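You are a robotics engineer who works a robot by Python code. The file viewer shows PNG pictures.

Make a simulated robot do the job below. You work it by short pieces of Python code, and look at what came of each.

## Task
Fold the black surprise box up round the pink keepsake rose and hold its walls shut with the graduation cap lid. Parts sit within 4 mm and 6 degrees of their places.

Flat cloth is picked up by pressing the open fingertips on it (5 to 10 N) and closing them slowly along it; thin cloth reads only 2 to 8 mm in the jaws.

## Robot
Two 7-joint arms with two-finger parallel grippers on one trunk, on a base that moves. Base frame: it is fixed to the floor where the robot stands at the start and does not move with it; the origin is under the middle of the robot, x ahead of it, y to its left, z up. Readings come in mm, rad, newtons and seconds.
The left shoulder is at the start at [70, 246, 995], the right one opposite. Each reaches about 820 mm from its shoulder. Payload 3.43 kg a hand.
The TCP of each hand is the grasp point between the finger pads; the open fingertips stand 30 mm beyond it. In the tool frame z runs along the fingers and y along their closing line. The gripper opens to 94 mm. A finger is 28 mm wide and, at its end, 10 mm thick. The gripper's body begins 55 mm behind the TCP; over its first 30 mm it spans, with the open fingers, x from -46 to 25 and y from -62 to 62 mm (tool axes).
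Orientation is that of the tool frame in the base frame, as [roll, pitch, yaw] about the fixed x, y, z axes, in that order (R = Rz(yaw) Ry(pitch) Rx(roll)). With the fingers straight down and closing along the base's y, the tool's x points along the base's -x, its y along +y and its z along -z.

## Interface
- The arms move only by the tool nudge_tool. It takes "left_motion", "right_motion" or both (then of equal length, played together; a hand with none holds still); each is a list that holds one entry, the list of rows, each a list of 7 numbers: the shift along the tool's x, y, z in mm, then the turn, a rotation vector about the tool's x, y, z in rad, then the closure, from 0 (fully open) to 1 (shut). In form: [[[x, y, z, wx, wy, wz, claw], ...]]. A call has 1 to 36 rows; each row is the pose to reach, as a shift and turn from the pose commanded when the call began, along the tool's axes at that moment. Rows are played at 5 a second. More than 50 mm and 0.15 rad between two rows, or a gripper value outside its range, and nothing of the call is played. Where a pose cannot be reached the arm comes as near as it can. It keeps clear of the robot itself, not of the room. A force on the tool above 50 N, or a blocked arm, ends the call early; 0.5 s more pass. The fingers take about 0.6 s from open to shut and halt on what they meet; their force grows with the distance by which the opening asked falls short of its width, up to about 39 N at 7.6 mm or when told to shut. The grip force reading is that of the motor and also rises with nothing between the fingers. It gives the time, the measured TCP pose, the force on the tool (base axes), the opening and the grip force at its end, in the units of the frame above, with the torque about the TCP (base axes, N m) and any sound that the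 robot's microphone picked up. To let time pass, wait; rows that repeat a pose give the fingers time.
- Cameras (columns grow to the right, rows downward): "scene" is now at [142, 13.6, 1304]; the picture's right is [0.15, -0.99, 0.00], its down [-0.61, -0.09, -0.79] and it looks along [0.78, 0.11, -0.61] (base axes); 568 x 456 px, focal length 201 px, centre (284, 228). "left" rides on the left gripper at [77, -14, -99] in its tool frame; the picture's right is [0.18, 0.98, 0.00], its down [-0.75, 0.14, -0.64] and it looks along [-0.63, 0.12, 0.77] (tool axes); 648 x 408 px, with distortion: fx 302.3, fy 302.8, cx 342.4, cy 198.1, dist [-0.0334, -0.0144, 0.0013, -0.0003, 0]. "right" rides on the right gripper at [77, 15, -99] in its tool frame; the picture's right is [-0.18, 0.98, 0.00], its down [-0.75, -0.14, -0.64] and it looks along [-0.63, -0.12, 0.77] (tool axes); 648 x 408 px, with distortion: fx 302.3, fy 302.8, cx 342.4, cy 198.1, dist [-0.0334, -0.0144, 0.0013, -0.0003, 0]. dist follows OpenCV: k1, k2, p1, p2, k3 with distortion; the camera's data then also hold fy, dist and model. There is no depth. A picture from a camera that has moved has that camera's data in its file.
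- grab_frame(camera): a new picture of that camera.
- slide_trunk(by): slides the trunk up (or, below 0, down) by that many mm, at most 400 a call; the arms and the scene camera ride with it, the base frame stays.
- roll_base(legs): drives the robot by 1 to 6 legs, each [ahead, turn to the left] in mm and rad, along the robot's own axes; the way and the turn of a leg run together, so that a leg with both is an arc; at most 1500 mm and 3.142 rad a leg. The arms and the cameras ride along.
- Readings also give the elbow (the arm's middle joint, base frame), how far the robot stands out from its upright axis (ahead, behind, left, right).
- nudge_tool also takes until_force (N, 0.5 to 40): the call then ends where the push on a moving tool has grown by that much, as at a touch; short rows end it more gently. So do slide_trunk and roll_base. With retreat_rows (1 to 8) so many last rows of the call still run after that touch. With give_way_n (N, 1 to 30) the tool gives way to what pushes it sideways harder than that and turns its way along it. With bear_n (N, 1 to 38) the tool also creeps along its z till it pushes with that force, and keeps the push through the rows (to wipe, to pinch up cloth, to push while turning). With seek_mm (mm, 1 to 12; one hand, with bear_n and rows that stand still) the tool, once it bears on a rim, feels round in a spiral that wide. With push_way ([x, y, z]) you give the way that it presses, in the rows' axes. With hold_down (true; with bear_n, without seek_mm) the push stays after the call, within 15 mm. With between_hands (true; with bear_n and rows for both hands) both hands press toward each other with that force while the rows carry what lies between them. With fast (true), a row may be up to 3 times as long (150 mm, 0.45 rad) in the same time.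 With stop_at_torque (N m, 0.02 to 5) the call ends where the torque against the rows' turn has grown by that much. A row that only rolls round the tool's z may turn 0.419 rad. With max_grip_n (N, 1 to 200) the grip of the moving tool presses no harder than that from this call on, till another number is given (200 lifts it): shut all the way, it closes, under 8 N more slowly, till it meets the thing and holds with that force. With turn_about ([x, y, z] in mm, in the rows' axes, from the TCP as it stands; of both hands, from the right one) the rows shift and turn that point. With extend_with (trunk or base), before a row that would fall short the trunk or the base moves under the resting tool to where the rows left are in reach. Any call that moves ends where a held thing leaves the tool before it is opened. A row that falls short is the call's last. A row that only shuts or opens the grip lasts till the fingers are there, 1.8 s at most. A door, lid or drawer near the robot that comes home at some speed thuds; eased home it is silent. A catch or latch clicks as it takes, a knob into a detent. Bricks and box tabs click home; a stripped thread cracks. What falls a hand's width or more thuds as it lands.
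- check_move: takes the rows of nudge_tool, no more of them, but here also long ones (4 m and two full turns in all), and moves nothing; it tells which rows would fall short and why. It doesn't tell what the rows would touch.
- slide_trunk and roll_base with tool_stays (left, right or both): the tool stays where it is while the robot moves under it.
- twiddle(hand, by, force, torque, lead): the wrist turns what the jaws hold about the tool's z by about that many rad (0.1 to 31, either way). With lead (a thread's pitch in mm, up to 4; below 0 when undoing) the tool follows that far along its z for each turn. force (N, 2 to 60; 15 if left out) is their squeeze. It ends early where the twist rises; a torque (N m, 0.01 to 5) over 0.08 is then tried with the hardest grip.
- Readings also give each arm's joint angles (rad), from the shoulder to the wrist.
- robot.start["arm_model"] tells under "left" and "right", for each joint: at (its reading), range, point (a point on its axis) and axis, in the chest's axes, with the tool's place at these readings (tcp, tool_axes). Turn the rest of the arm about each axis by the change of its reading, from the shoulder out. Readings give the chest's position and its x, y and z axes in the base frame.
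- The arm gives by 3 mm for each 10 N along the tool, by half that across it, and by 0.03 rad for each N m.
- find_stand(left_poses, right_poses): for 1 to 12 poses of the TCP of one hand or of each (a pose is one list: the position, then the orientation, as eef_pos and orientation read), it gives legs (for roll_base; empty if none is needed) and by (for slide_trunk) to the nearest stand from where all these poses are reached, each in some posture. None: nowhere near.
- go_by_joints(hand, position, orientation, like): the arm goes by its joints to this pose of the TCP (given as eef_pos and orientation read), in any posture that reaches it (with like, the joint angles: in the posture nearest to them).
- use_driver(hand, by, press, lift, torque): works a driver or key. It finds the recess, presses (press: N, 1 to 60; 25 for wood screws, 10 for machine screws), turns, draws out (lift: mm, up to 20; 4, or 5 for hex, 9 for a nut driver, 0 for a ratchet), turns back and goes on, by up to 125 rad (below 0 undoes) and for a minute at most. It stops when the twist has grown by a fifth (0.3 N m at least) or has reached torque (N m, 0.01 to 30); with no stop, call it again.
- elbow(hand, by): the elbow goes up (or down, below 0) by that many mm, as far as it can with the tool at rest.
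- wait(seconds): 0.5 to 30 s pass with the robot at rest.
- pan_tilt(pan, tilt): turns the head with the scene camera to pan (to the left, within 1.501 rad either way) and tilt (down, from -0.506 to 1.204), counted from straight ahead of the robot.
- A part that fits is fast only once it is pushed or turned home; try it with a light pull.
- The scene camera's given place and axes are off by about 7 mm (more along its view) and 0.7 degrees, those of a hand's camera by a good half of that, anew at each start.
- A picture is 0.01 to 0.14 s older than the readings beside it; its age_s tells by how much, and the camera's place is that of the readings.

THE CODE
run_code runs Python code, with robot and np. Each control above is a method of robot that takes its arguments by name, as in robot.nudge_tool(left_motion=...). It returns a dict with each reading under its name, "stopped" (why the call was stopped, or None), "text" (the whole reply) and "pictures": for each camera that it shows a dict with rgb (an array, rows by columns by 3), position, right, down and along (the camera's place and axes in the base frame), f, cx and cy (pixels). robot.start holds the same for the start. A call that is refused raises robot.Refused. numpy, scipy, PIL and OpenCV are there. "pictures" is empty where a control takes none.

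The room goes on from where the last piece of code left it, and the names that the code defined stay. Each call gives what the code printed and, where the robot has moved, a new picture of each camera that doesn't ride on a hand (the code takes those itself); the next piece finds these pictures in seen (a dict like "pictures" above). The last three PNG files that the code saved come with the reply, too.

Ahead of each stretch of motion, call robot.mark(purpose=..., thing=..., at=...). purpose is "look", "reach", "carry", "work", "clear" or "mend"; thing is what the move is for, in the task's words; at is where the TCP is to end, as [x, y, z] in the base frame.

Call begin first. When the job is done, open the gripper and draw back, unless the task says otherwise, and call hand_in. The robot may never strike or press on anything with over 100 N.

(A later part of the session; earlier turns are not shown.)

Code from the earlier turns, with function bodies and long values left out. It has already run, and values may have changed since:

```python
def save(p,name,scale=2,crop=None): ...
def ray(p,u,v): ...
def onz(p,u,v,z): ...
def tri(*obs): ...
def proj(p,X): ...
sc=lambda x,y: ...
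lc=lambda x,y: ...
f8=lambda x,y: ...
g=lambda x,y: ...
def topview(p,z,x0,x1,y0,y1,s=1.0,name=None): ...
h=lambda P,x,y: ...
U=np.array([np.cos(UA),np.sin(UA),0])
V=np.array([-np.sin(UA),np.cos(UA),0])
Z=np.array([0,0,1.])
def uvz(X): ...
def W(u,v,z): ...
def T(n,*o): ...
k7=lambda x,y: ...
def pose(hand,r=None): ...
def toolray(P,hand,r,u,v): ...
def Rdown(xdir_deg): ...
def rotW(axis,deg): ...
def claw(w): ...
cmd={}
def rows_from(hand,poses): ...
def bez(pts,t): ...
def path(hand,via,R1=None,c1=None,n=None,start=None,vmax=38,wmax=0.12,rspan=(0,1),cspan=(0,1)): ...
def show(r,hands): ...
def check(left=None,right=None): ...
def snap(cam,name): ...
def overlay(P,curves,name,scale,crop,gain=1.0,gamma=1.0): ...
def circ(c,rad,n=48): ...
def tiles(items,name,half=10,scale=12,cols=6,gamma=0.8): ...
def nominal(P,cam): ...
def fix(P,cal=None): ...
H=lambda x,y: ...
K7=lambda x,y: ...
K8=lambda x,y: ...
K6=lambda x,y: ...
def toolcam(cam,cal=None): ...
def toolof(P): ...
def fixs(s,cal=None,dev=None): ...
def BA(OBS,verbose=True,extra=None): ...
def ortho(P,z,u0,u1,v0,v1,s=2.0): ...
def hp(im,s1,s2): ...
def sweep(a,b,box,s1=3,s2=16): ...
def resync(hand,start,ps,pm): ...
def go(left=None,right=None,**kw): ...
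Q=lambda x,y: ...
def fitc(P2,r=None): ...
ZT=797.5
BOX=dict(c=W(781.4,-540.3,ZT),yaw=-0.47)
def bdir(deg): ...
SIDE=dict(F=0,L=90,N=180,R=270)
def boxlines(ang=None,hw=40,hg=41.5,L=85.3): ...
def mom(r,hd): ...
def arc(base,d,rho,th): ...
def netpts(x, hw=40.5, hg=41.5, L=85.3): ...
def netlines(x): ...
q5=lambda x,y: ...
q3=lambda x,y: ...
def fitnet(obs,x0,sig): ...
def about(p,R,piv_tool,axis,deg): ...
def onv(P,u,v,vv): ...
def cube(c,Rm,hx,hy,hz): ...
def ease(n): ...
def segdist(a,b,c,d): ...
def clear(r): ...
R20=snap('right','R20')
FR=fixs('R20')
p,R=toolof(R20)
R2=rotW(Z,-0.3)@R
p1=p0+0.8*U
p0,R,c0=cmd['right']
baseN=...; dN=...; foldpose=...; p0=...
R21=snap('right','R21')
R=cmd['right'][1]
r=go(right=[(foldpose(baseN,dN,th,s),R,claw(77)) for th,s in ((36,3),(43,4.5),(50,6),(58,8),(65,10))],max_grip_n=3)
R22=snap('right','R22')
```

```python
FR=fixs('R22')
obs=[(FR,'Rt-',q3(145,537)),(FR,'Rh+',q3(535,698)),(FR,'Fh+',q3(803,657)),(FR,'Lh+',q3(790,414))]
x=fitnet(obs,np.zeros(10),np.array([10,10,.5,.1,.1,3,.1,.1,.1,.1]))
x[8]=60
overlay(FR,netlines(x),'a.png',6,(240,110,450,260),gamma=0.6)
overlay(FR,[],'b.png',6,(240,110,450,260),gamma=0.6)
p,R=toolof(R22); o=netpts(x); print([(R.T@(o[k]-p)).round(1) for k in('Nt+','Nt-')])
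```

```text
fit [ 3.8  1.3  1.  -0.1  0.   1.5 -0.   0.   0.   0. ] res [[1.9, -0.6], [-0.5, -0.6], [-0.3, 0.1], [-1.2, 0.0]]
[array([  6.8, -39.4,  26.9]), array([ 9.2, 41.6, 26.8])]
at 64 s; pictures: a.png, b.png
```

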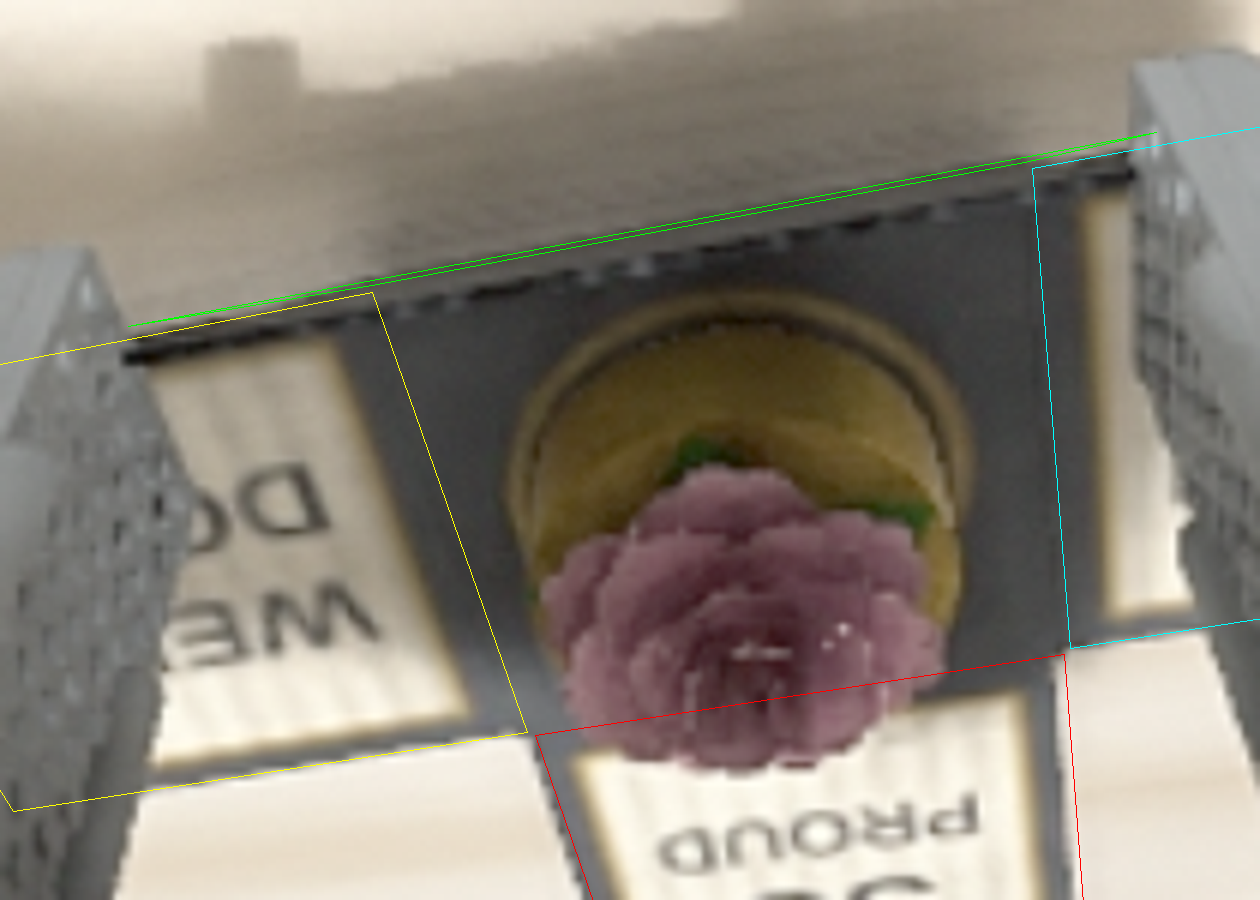

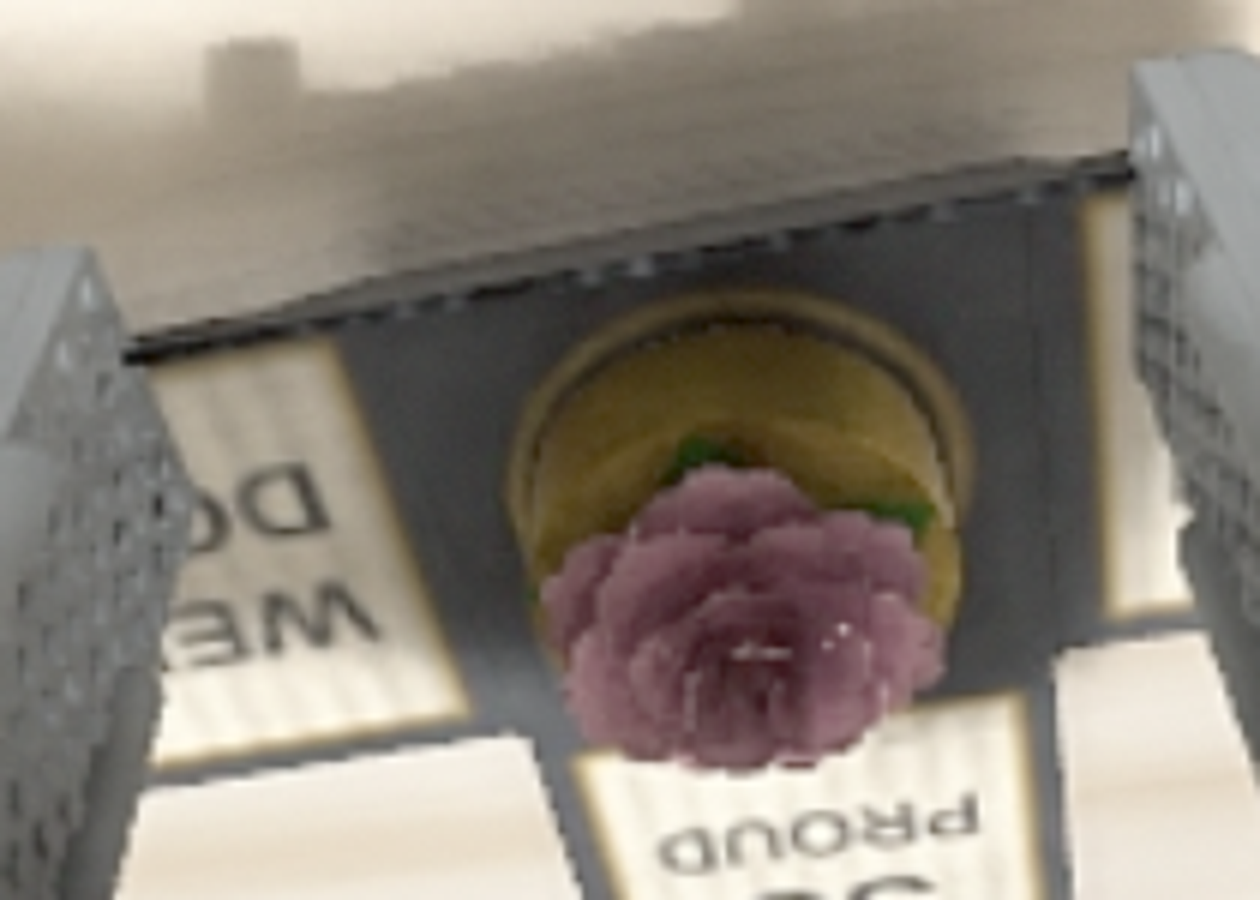

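```python
BOX['c']=BOX['c']+x[0]*U+1.0*V; BOX['yaw']+=1.2
def tipat(side,th,rad=85.3):
    d=bdir(SIDE[side]); a=np.deg2rad(th); return BOX['c']+41.5*d+rad*(np.cos(a)*d+np.sin(a)*Z)
R=cmd['right'][1]; off=3.5*U+25.5*Z
pr=[(tipat('N',th,rad)+off,R,claw(77)) for th,rad in ((70,84),(78,84.3),(86,84.5),(93,84.5),(98,84.5),(100,84.5))]
print([uvz(q[0]).tolist() for q in pr],check(right=pr))
r=go(right=pr); print(mom(r,'right'),r['left_contact_force'],r['left_grip_width'])
R23=snap('right','R23'); S23=snap('scene','S23')
p0=cmd['right'][0]
r=go(right=[(p0,R,claw(90))]*2)
R24=snap('right','R24'); L24=snap('left','L24'); S24=snap('scene','S24')
overlay(fixs('R23'),boxlines(dict(N=100),40.5),'a.png',3,(150,0,550,300),gamma=0.7)
overlay(fixs('R24'),boxlines(dict(N=90),40.5),'b.png',3,(150,0,550,300),gamma=0.7)
overlay(fixs('L24'),boxlines(dict(N=90),40.5),'c.png',2,(0,0,648,408),gamma=0.8)
```

```text
[[743.3, -539.1, 901.9], [754.5, -539.0, 905.5], [766.1, -538.9, 907.3], [776.4, -538.9, 907.4], [783.8, -538.8, 906.7], [786.7, -538.8, 906.2]] every row is in reach
right uvz [ 785.6 -538.6  908.3] err [-1.1  0.2  2.1] rot err [-0.14  0.04  0.33] F [-0.9 -0.3  2.6] w 80.9 gf 4.8 elb [ 596.9 -749.9 1285.3] q [1.967, 0.227, 0.75, 1.508, -0.733, -1.101, 1.237]
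stopped None ["right joints allow a turn about the tool's z of: [1.047, -4.189]"] chest z 1191.1 t 65.7
[-40.6  64.4  10. ] [0.2, 1.8, 2.5] 80.7
right uvz [ 784.7 -539.9  907.2] err [-1.9 -1.1  1. ] rot err [-0.08 -0.05  0.33] F [-0.7  0.  -0.3] w 90.0 gf 0.1 elb [ 596.9 -749.9 1285.3] q [1.967, 0.227, 0.749, 1.51, -0.735, -1.096, 1.237]
stopped None ["right joints allow a turn about the tool's z of: [1.047, -4.189]"] chest z 1191.1 t 66.9
at 67 s; pictures: scene, a.png, b.png, c.png
```

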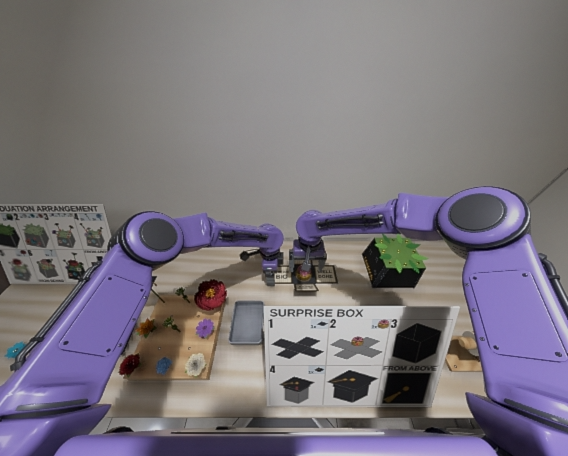

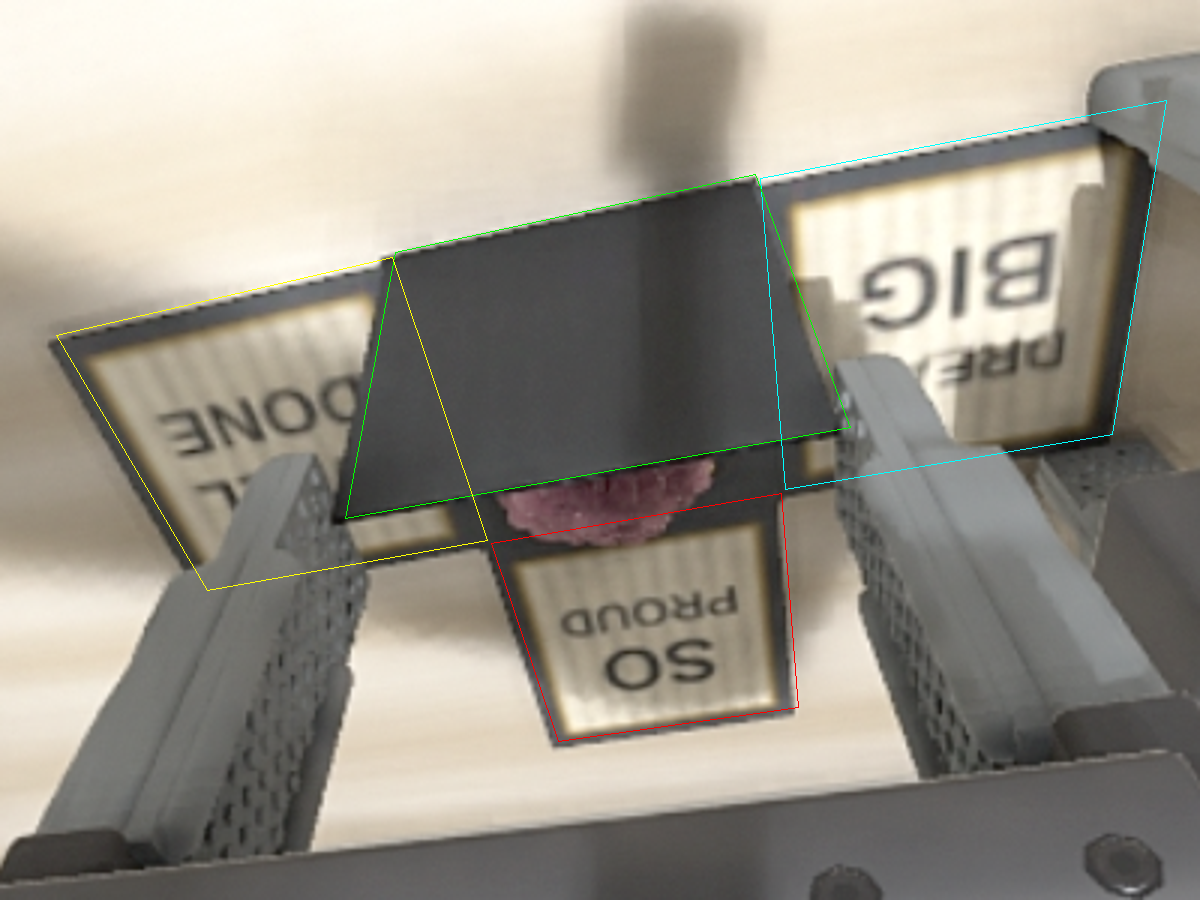

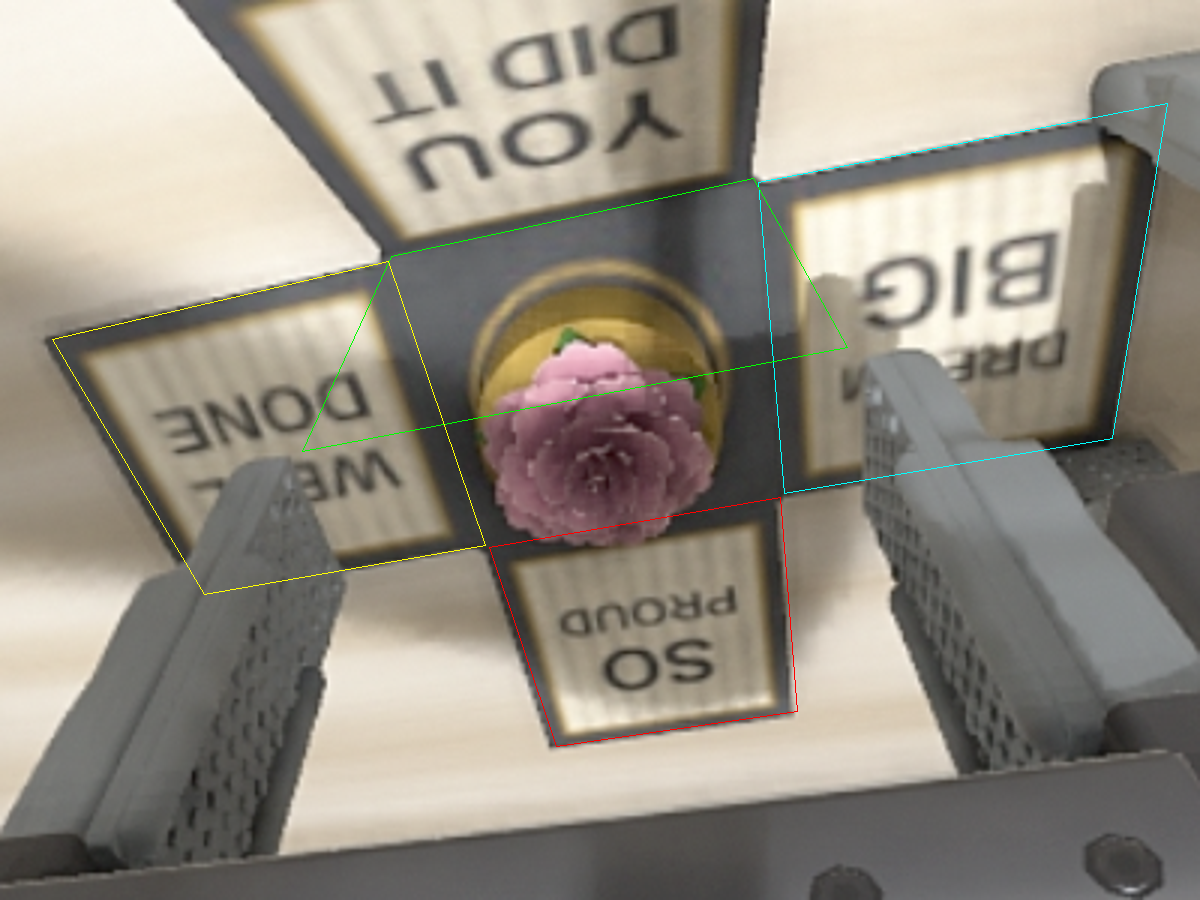

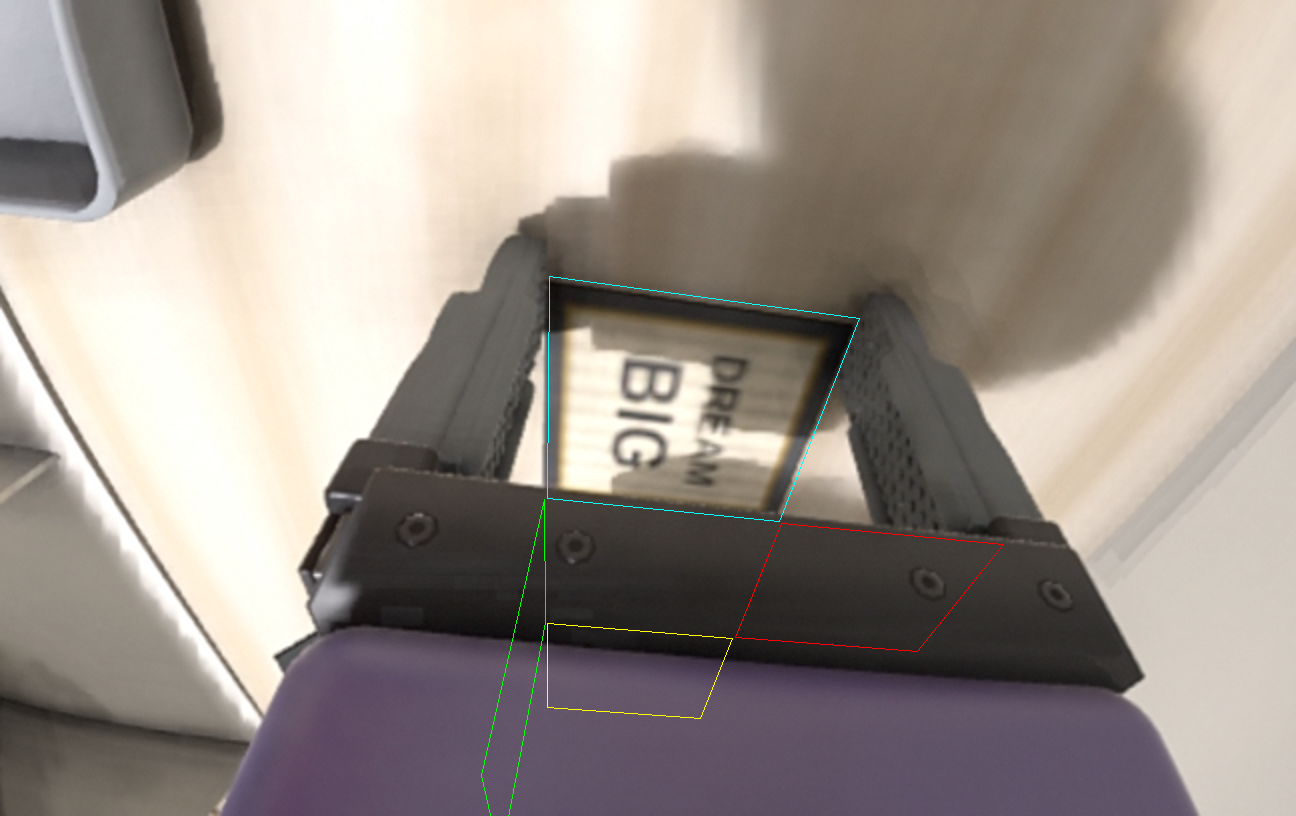

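```python
R25=snap('right','R25'); L25=snap('left','L25'); S25=snap('scene','S25')
for th in (30,35,40,45,50): print(th,(proj(fixs('L25'),netpts(np.r_[np.zeros(8),th,0])['Nt-'])*2).round(0))
overlay(fixs('R25'),[boxlines(dict(N=a),40.5)[2] for a in (30,40,50)],'a.png',2,(0,0,648,408),gamma=0.7)
overlay(fixs('L25'),[boxlines(dict(N=a),40.5)[2] for a in (30,40,50)],'b.png',5,(100,220,300,380),gamma=0.7)
overlay(fixs('S25'),[boxlines(dict(N=a),40.5)[2] for a in (30,40,50)],'c.png',10,(255,235,355,310),gamma=0.8)
print(np.abs(R25['rgb'].astype(int)-R24['rgb']).mean())
```

```text
30 [[256. 587.]]
35 [[259. 608.]]
40 [[264. 630.]]
45 [[273. 651.]]
50 [[285. 672.]]
8.146858357540546
at 67 s; pictures: a.png, b.png, c.png
```

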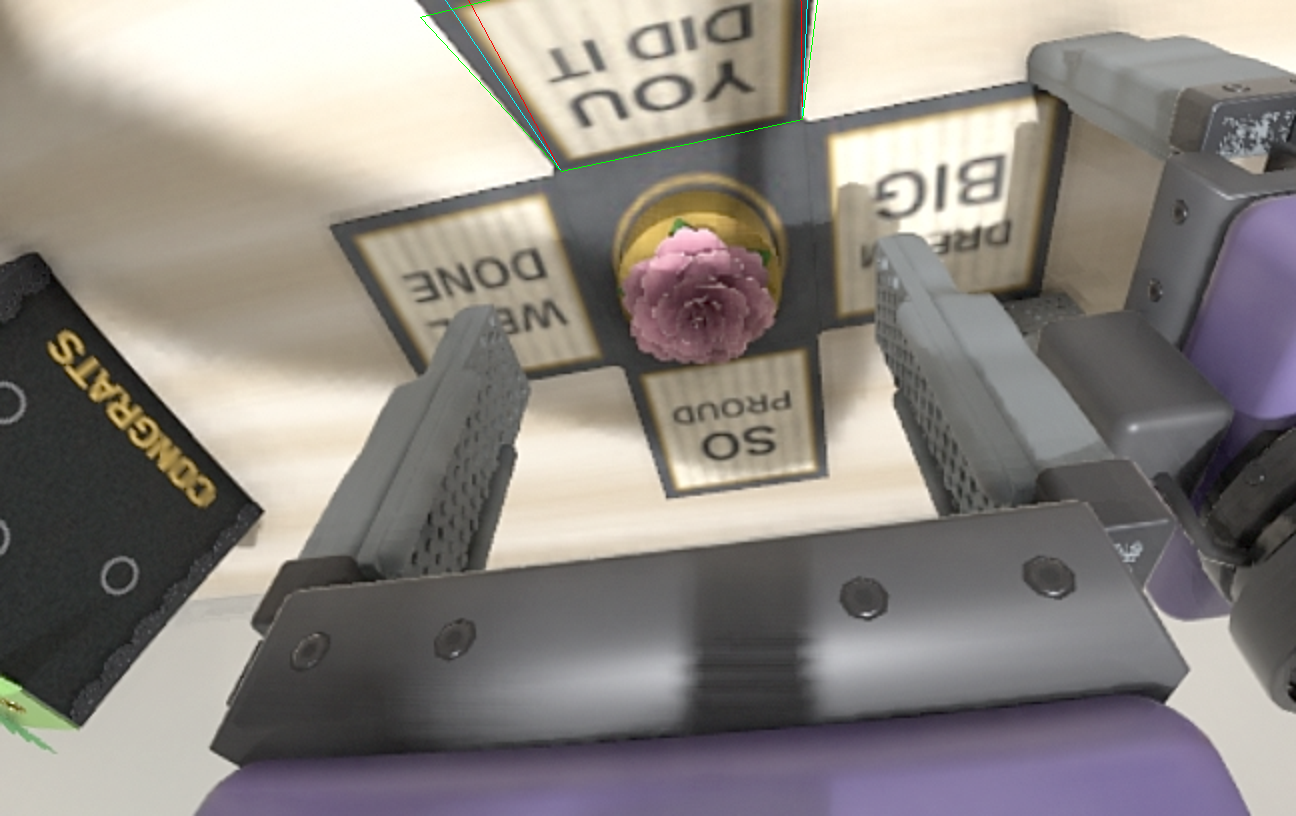

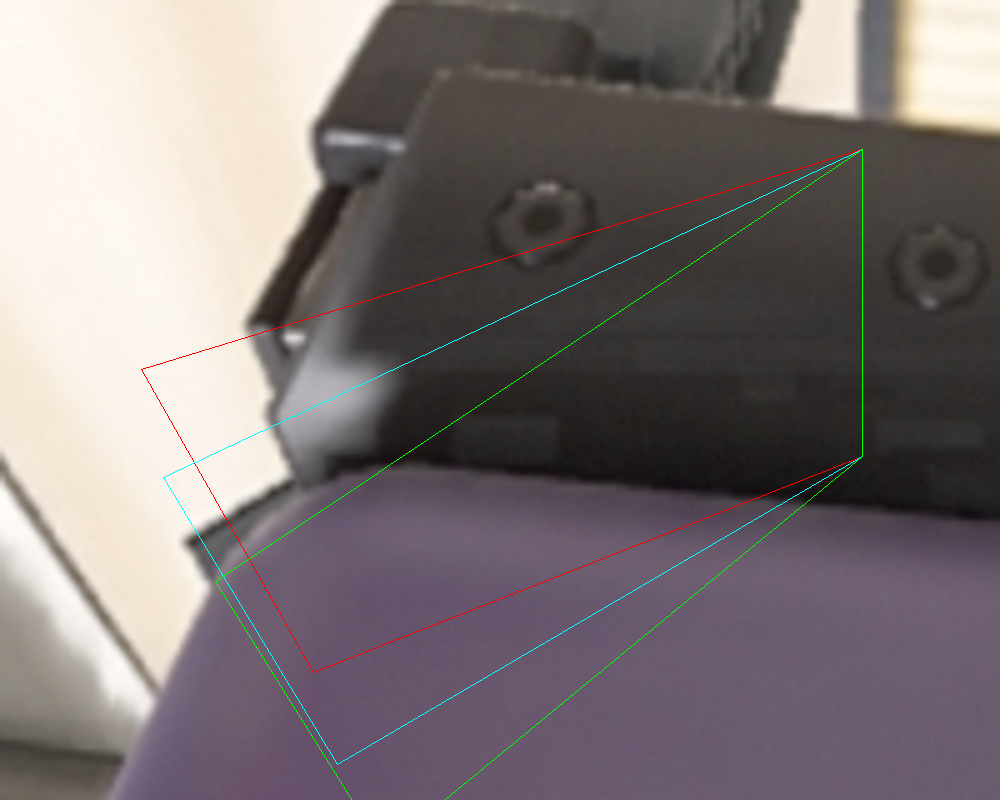

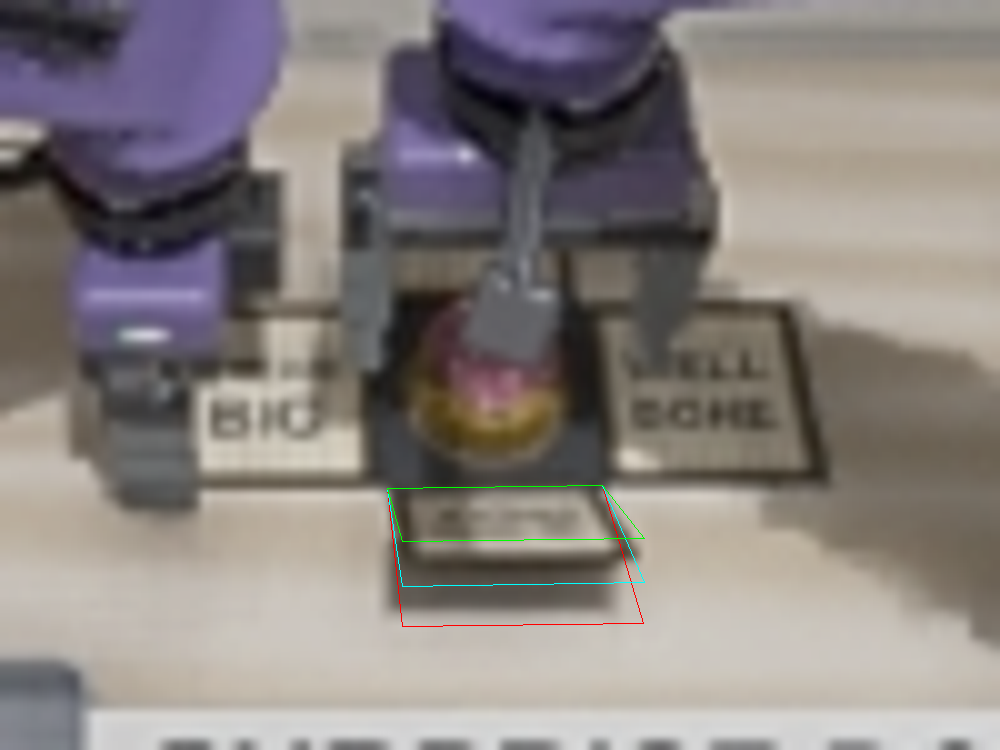

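```python
pL,RL,cL=cmd['left']; sh=-55*U+4*V
pl=[(pL+2.2*Z,RL,cL)]+[(pL+2.2*Z+sh*e,RL,cL) for e in ease(6)]
BOX['c']=BOX['c']+sh
tgt=BOX['c']+126.3*bdir(0)+(32.3+16)*Z
robot.mark(purpose="reach",thing="far wall of the black surprise box",at=list(tgt))
pR=cmd['right'][0]
pr=path('right',[pR+50*U+8*Z,tgt+45*Z,tgt],Rdown(180+BOX['yaw']-0.3),0.0,n=7)
print(check(left=pl,right=pr))
r=go(left=pl,right=pr); clear(r)
p0,R,c0=cmd['left']
r=go(left=[(p0-1.8*Z,R,c0)]*3,bear_n=4,hold_down=True); print(mom(r,'left'),r.get('left_mean force'))
cmd['left'][0][2]=828.8
R26=snap('right','R26'); L26=snap('left','L26'); print(uvz(toolof(R26)[0]))
overlay(fixs('R26'),boxlines(dict(N=46),40.5),'a.png',3,(150,0,550,300),gamma=0.7)
overlay(fixs('L26'),boxlines(dict(N=46),40.5),'b.png',2,(0,0,648,408),gamma=0.8)
```

```text
every row is in reach
left uvz [ 753.2 -411.8  830.4] err [ 1.3 -0.3 -0.6] rot err [0.09 0.16 0.07] F [ 0.5 -0.2 -1. ] w 80.7 gf 10.7 elb [ 612.3 -219.  1259.1] q [1.88, 0.023, 0.621, 1.482, -0.754, -0.864, -0.319]
right uvz [ 878.9 -535.3  845.1] err [-2.4 -1.5 -0.7] rot err [-0.29  0.15  0.05] F [ 1.  -0.3 -0.4] w 93.8 gf 0.0 elb [ 616.1 -684.8 1180. ] q [1.599, 0.016, 0.801, 0.796, -0.604, -1.267, 0.946]
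stopped None ["left joints allow a turn about the tool's z of: [2.967, -2.618]", "right joints allow a turn about the tool's z of: [2.269, -4.014]"] chest z 1192.2 t 68.8
left board clearance (axis): upper 267.0 fore 153.0 hand 187.0
right board clearance (axis): upper 117.0 fore 123.0 hand 310.0
left uvz [ 753.9 -411.5  829.1] err [ 2.1  0.  -0.1] rot err [ 0.1  -0.26  0.07] F [ 0.6 -1.5  3.2] w 80.7 gf 10.3 elb [ 612.3 -219.  1259.1] q [1.88, 0.021, 0.62, 1.482, -0.759, -0.855, -0.318]
stopped None ["left joints allow a turn about the tool's z of: [2.967, -2.443]"] chest z 1191.3 t 69.7
[-46.8  20.2  60. ] [-1.2, 0.24, 5.98]
[ 880.1 -535.6  845.8]
at 70 s; pictures: scene, a.png, b.png
```

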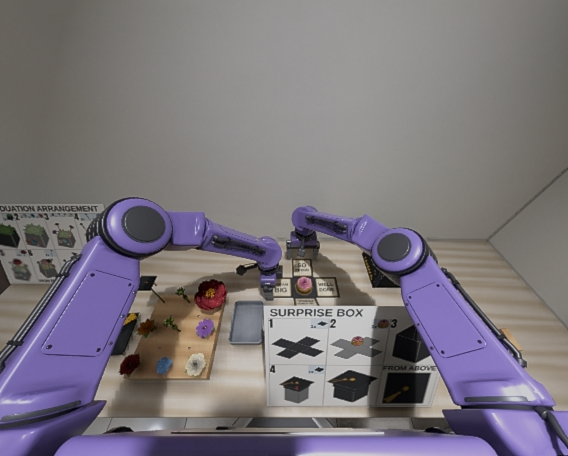

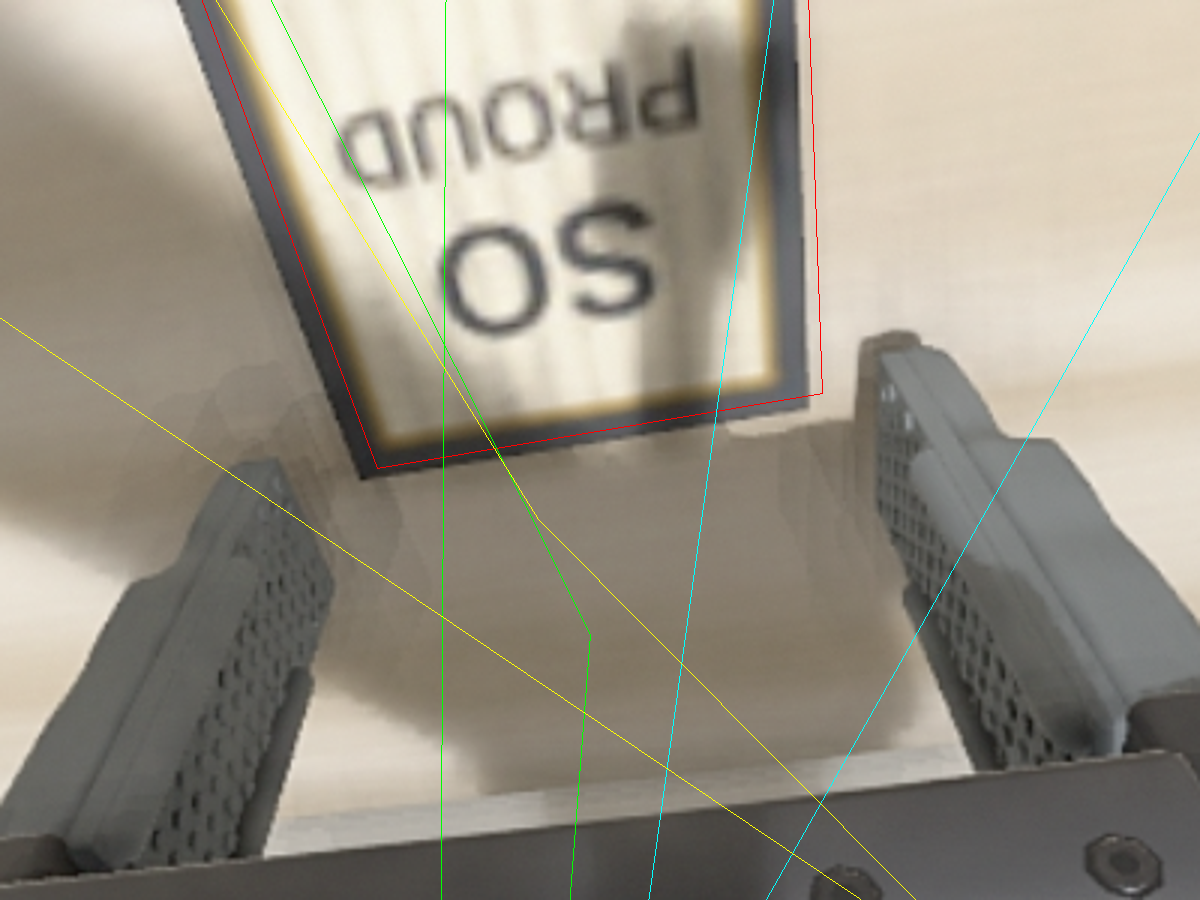

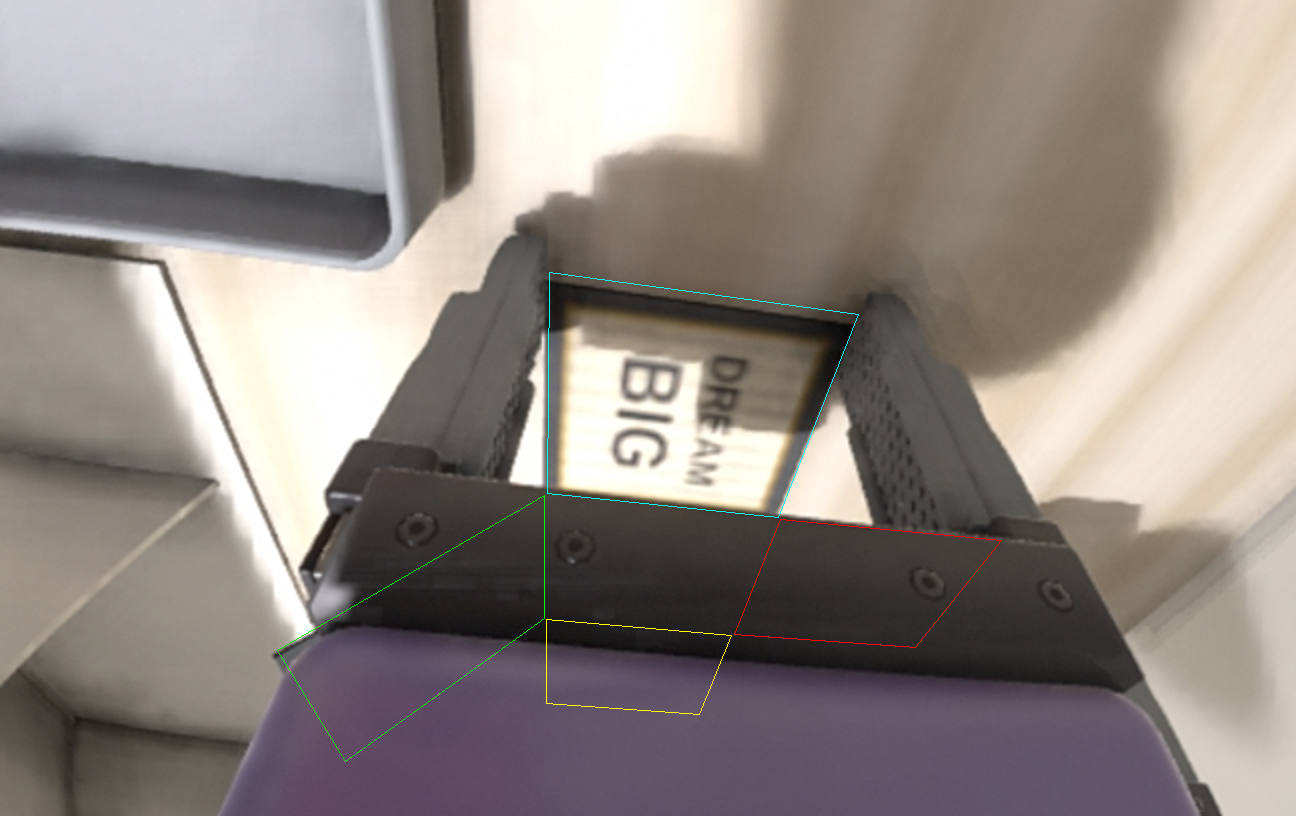

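```python
FR=fixs('R26'); p,R=toolof(R26)
A_=onz(FR,*q3(360,480),ZT); B_=onz(FR,*q3(808,407),ZT); m=(A_+B_)/2
print(uvz(A_),uvz(B_),(R.T@(m-p)).round(1))
yaw=np.rad2deg(np.arctan2(-(B_-A_)@U,(B_-A_)@V)); print('yaw',yaw)
BOX['yaw']=0.5*(yaw+BOX['yaw']); BOX['c']=m-126.8*bdir(0); print(uvz(BOX['c']),BOX['yaw'])
p0,R0c,c0=cmd['right']; corr=p0-(p+pose('right')[0])/2; corr[2]=0
p1=m-0.5*bdir(0)+corr; p1[2]=832.2; R2=Rdown(180+BOX['yaw']-0.2)
r=go(right=[(p1+5*Z,R2,0),(p1+1*Z,R2,0)])
r=go(right=[(p1-1.5*Z,R2,claw(90)),(p1-1.5*Z,R2,claw(88)),(p1-1.5*Z,R2,claw(88)),(p1-1.5*Z,R2,claw(88))],bear_n=5,max_grip_n=6)
print(mom(r,'right'),r.get('right_mean force'),r['left_contact_force'])
R27=snap('right','R27'); overlay(fixs('R27'),boxlines(dict(N=46),40.5)[:1],'a.png',3,(150,0,550,300),gamma=0.7)
```

```text
[ 883.9 -578.4  797.5] [ 883.7 -496.   797.5] [-3.8 -1.6 48.3]
yaw 0.11825469092805302
[ 757.  -537.7  797.5] 0.2352467782734999
right uvz [ 883.8 -536.2  833.1] err [-1.3 -0.4 -0.1] rot err [-0.11 -0.    0.23] F [0.4 0.4 0.3] w 93.8 gf 0.0 elb [ 614.4 -674.6 1165.8] q [1.552, -0.009, 0.801, 0.716, -0.595, -1.276, 0.915]
stopped None ["right joints allow a turn about the tool's z of: [2.269, -4.014]"] chest z 1191.3 t 70.5
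right uvz [ 882.4 -535.2  830.4] err [-2.7  0.6 -0.3] rot err [ 0.09 -0.07  0.23] F [ 0.3 -1.   7.7] w 92.6 gf 0.1 elb [ 616.4 -673.9 1163.7] q [1.541, -0.014, 0.798, 0.703, -0.597, -1.267, 0.906]
stopped None ["right joints allow a turn about the tool's z of: [2.269, -4.014]"] chest z 1191.3 t 72.3
[298.4  97.9  70. ] [0.08, -0.3, 5.4] [0.2, 0.8, 2.6]
at 72 s; pictures: scene, a.png
```

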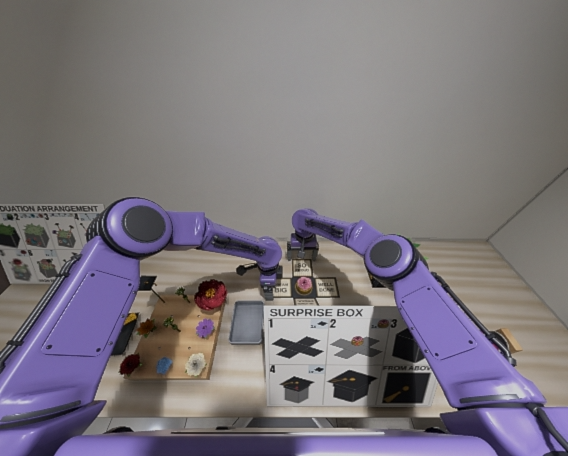

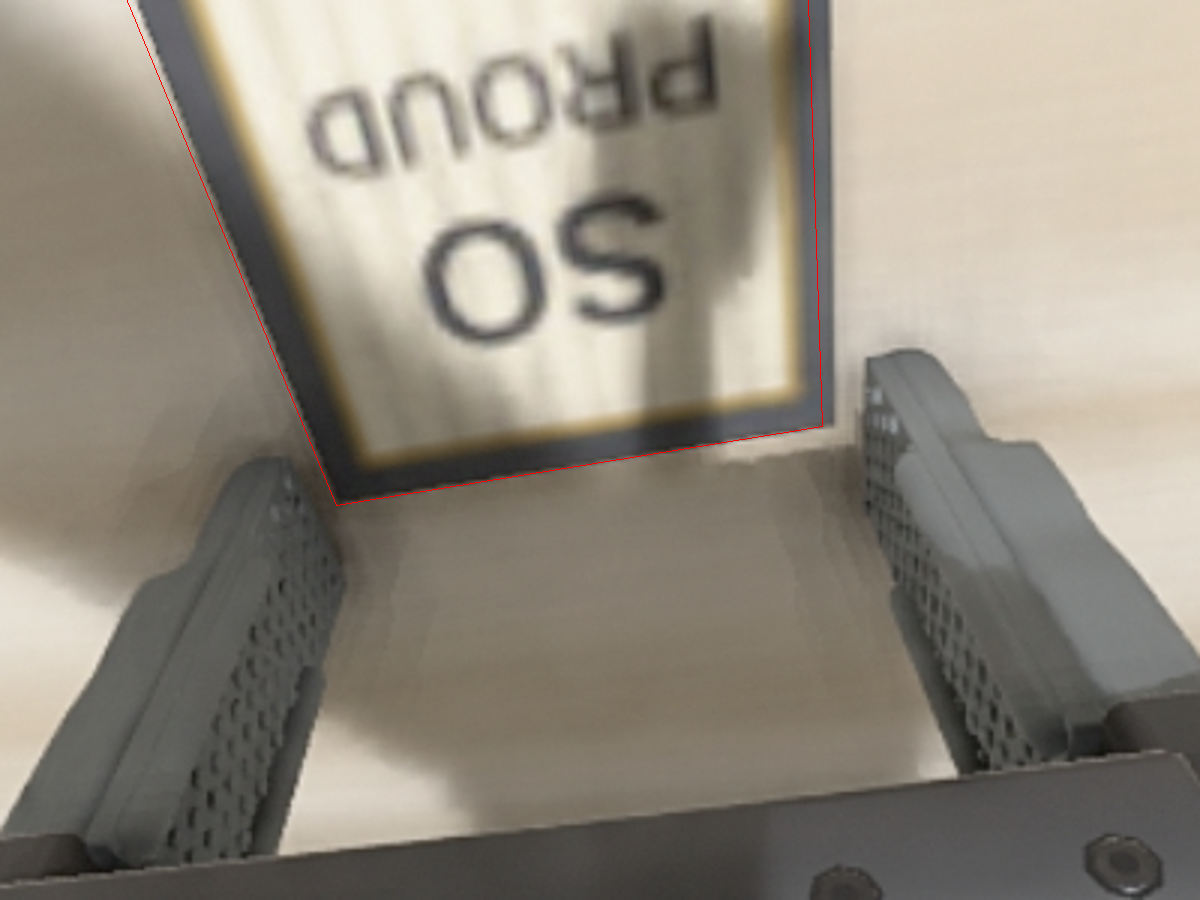

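```python
p0,R,c0=cmd['right']; p0=p0.copy(); p0[2]=828.5; cmd['right'][0]=p0
R=rotW(U,0.2)@R; p0=p0+0.5*Z
r=go(right=[(p0,R,claw(w)) for w in (88,84,80,77,77,77)],bear_n=3,max_grip_n=7)
print(mom(r,'right'),r.get('right_mean force'))
if 79.5<r['right_grip_width']<82:
    p0=p0.copy(); p0[2]=828.8; cmd['right']=[p0,R,claw(77)]
    baseF=p0.copy(); baseF[2]=829.6; dF=bdir(0)
    robot.mark(purpose="work",thing="far wall of the black surprise box",at=list(foldpose(baseF,dF,105,7)))
    r=go(right=[(foldpose(baseF,dF,th,s),R,claw(77)) for th,s in ((1,0),(4,.2),(9,.5),(15,.8),(22,1.2),(30,2),(38,3),(46,4),(54,5.5),(60,6.5))],max_grip_n=3)
    print(mom(r,'right'),r['left_contact_force'],r['left_grip_width'])
R28=snap('right','R28'); L28=snap('left','L28'); S28=snap('scene','S28'); print(uvz(toolof(R28)[0]))
overlay(fixs('R28'),boxlines(dict(N=46,F=60),40.5)[:1],'a.png',2,(0,0,648,408),gamma=0.8)
overlay(fixs('L28'),boxlines(dict(N=46,F=60),40.5),'b.png',2,(0,0,648,408),gamma=0.8)
```

```text
right uvz [ 882.5 -535.2  830.4] err [-2.6  0.7  1.4] rot err [-0.22 -0.09  0.23] F [-1.2  2.4  2. ] w 80.6 gf 7.6 elb [ 614.8 -675.  1164.9] q [1.541, -0.014, 0.798, 0.703, -0.593, -1.269, 0.904]
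stopped None ["right joints allow a turn about the tool's z of: [2.269, -4.014]"] chest z 1191.3 t 74.5
[-57.6  39.7  60. ] [-1.52, -0.21, 2.62]
right uvz [ 878.4 -536.9  854.5] err [-1.7 -1.  -0.6] rot err [-0.01 -0.28  0.01] F [0.4 0.6 1.2] w 76.8 gf 0.1 elb [ 616.3 -689.4 1192.8] q [1.642, 0.03, 0.777, 0.848, -0.586, -1.246, 0.953]
stopped stopped in row 6 (right hand): the held thing left the tool; the commanded pose is now the measured one ["right joints allow a turn about the tool's z of: [2.269, -4.189]", 'stopped in row 6 (right hand): the held thing left the tool; the commanded pose is now the measured one'] chest z 1192.0 t 76.1
[-11.4 -16.5  20. ] [-1.8, -1.2, 3.1] 80.7
[ 878.7 -537.9  854.5]
at 76 s; pictures: scene, a.png, b.png
```

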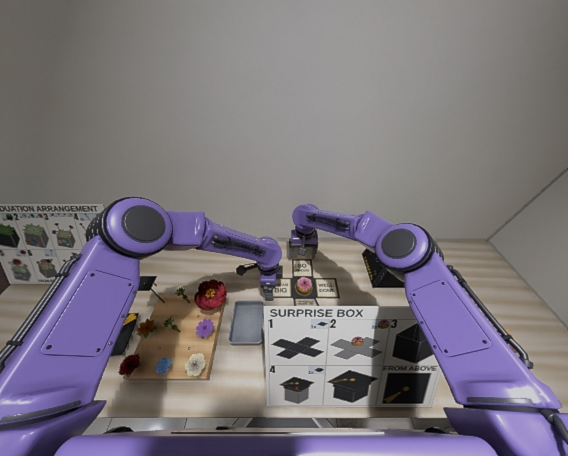

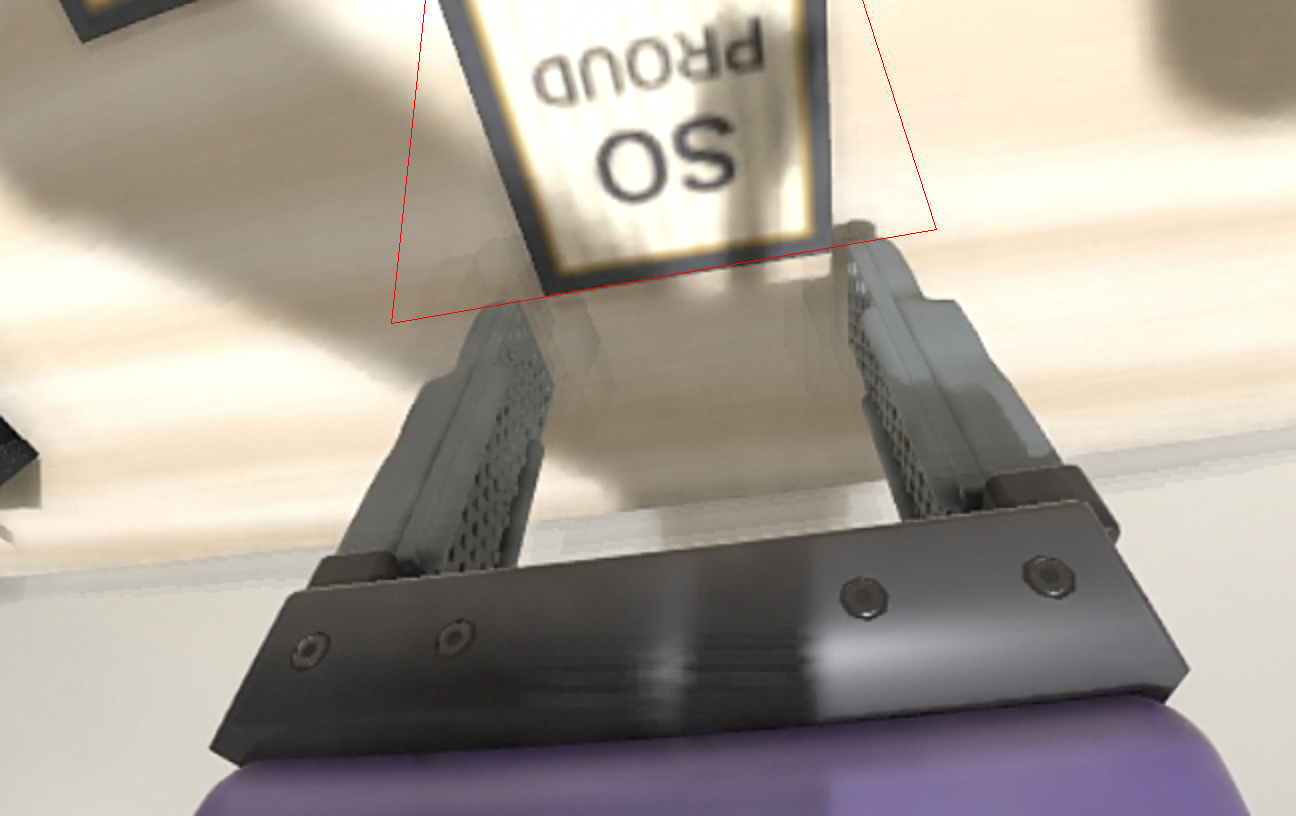

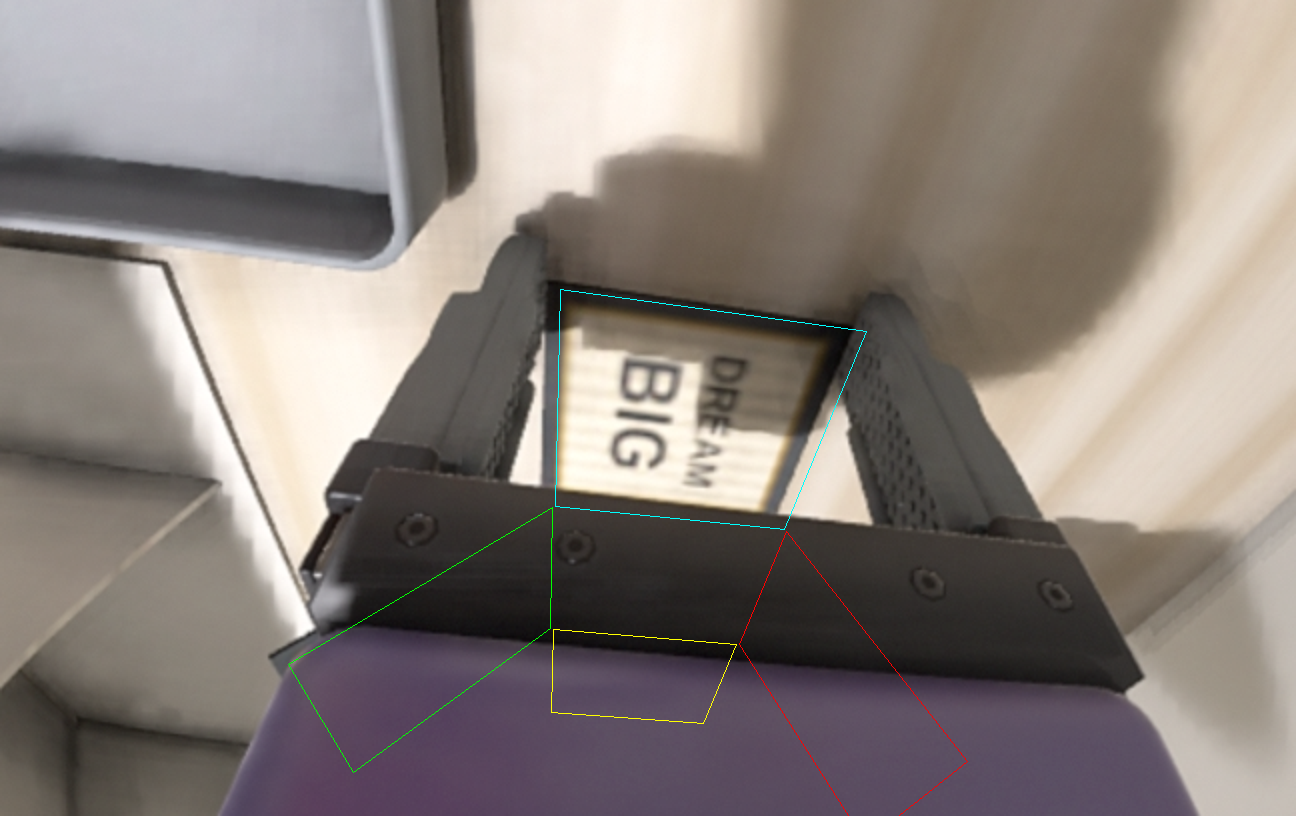

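```python
FR=fixs('R28')
obs=[(FR,'Ft-',H(546,297)),(FR,'Ft+',H(834,249)),(FR,'Rt+',H(83,44)),(fixs('L28'),'Lt+',H(546,279))]
x=fitnet(obs,np.array([0,0,0,0,0,0,8,0,46,0.]),np.array([4,4,.3,.1,.1,2,20,.1,.1,.1]))
o=netpts(x); print({k:uvz(v).tolist() for k,v in o.items() if k[0] in 'F'})
overlay(FR,netlines(x)[:1],'a.png',2,(0,0,648,408),gamma=0.8)
overlay(fixs('S28'),netlines(x),'c.png',10,(255,235,355,310),gamma=0.8)
for z in (797.5,802,806,810,814): print(z,np.linalg.norm(onz(FR,*H(546,297),z)-onz(FR,*H(834,249),z)).round(1))
```

```text
fit [-4.3  0.2 -0.2 -0.2 -0.1 -0.4  1.6 -0.1 46.   0. ] res [[0.6, -0.2], [1.1, -0.1], [0.5, -1.5], [1.0, 2.9]]
{'Fh+': [794.3, -497.2, 797.2], 'Fh-': [794.1, -578.2, 797.5], 'Ft+': [879.6, -497.5, 799.7], 'Ft-': [879.3, -578.5, 800.0]}
797.5 82.1
802 79.6
806 77.5
810 75.3
814 73.1
at 76 s; pictures: a.png, c.png
```

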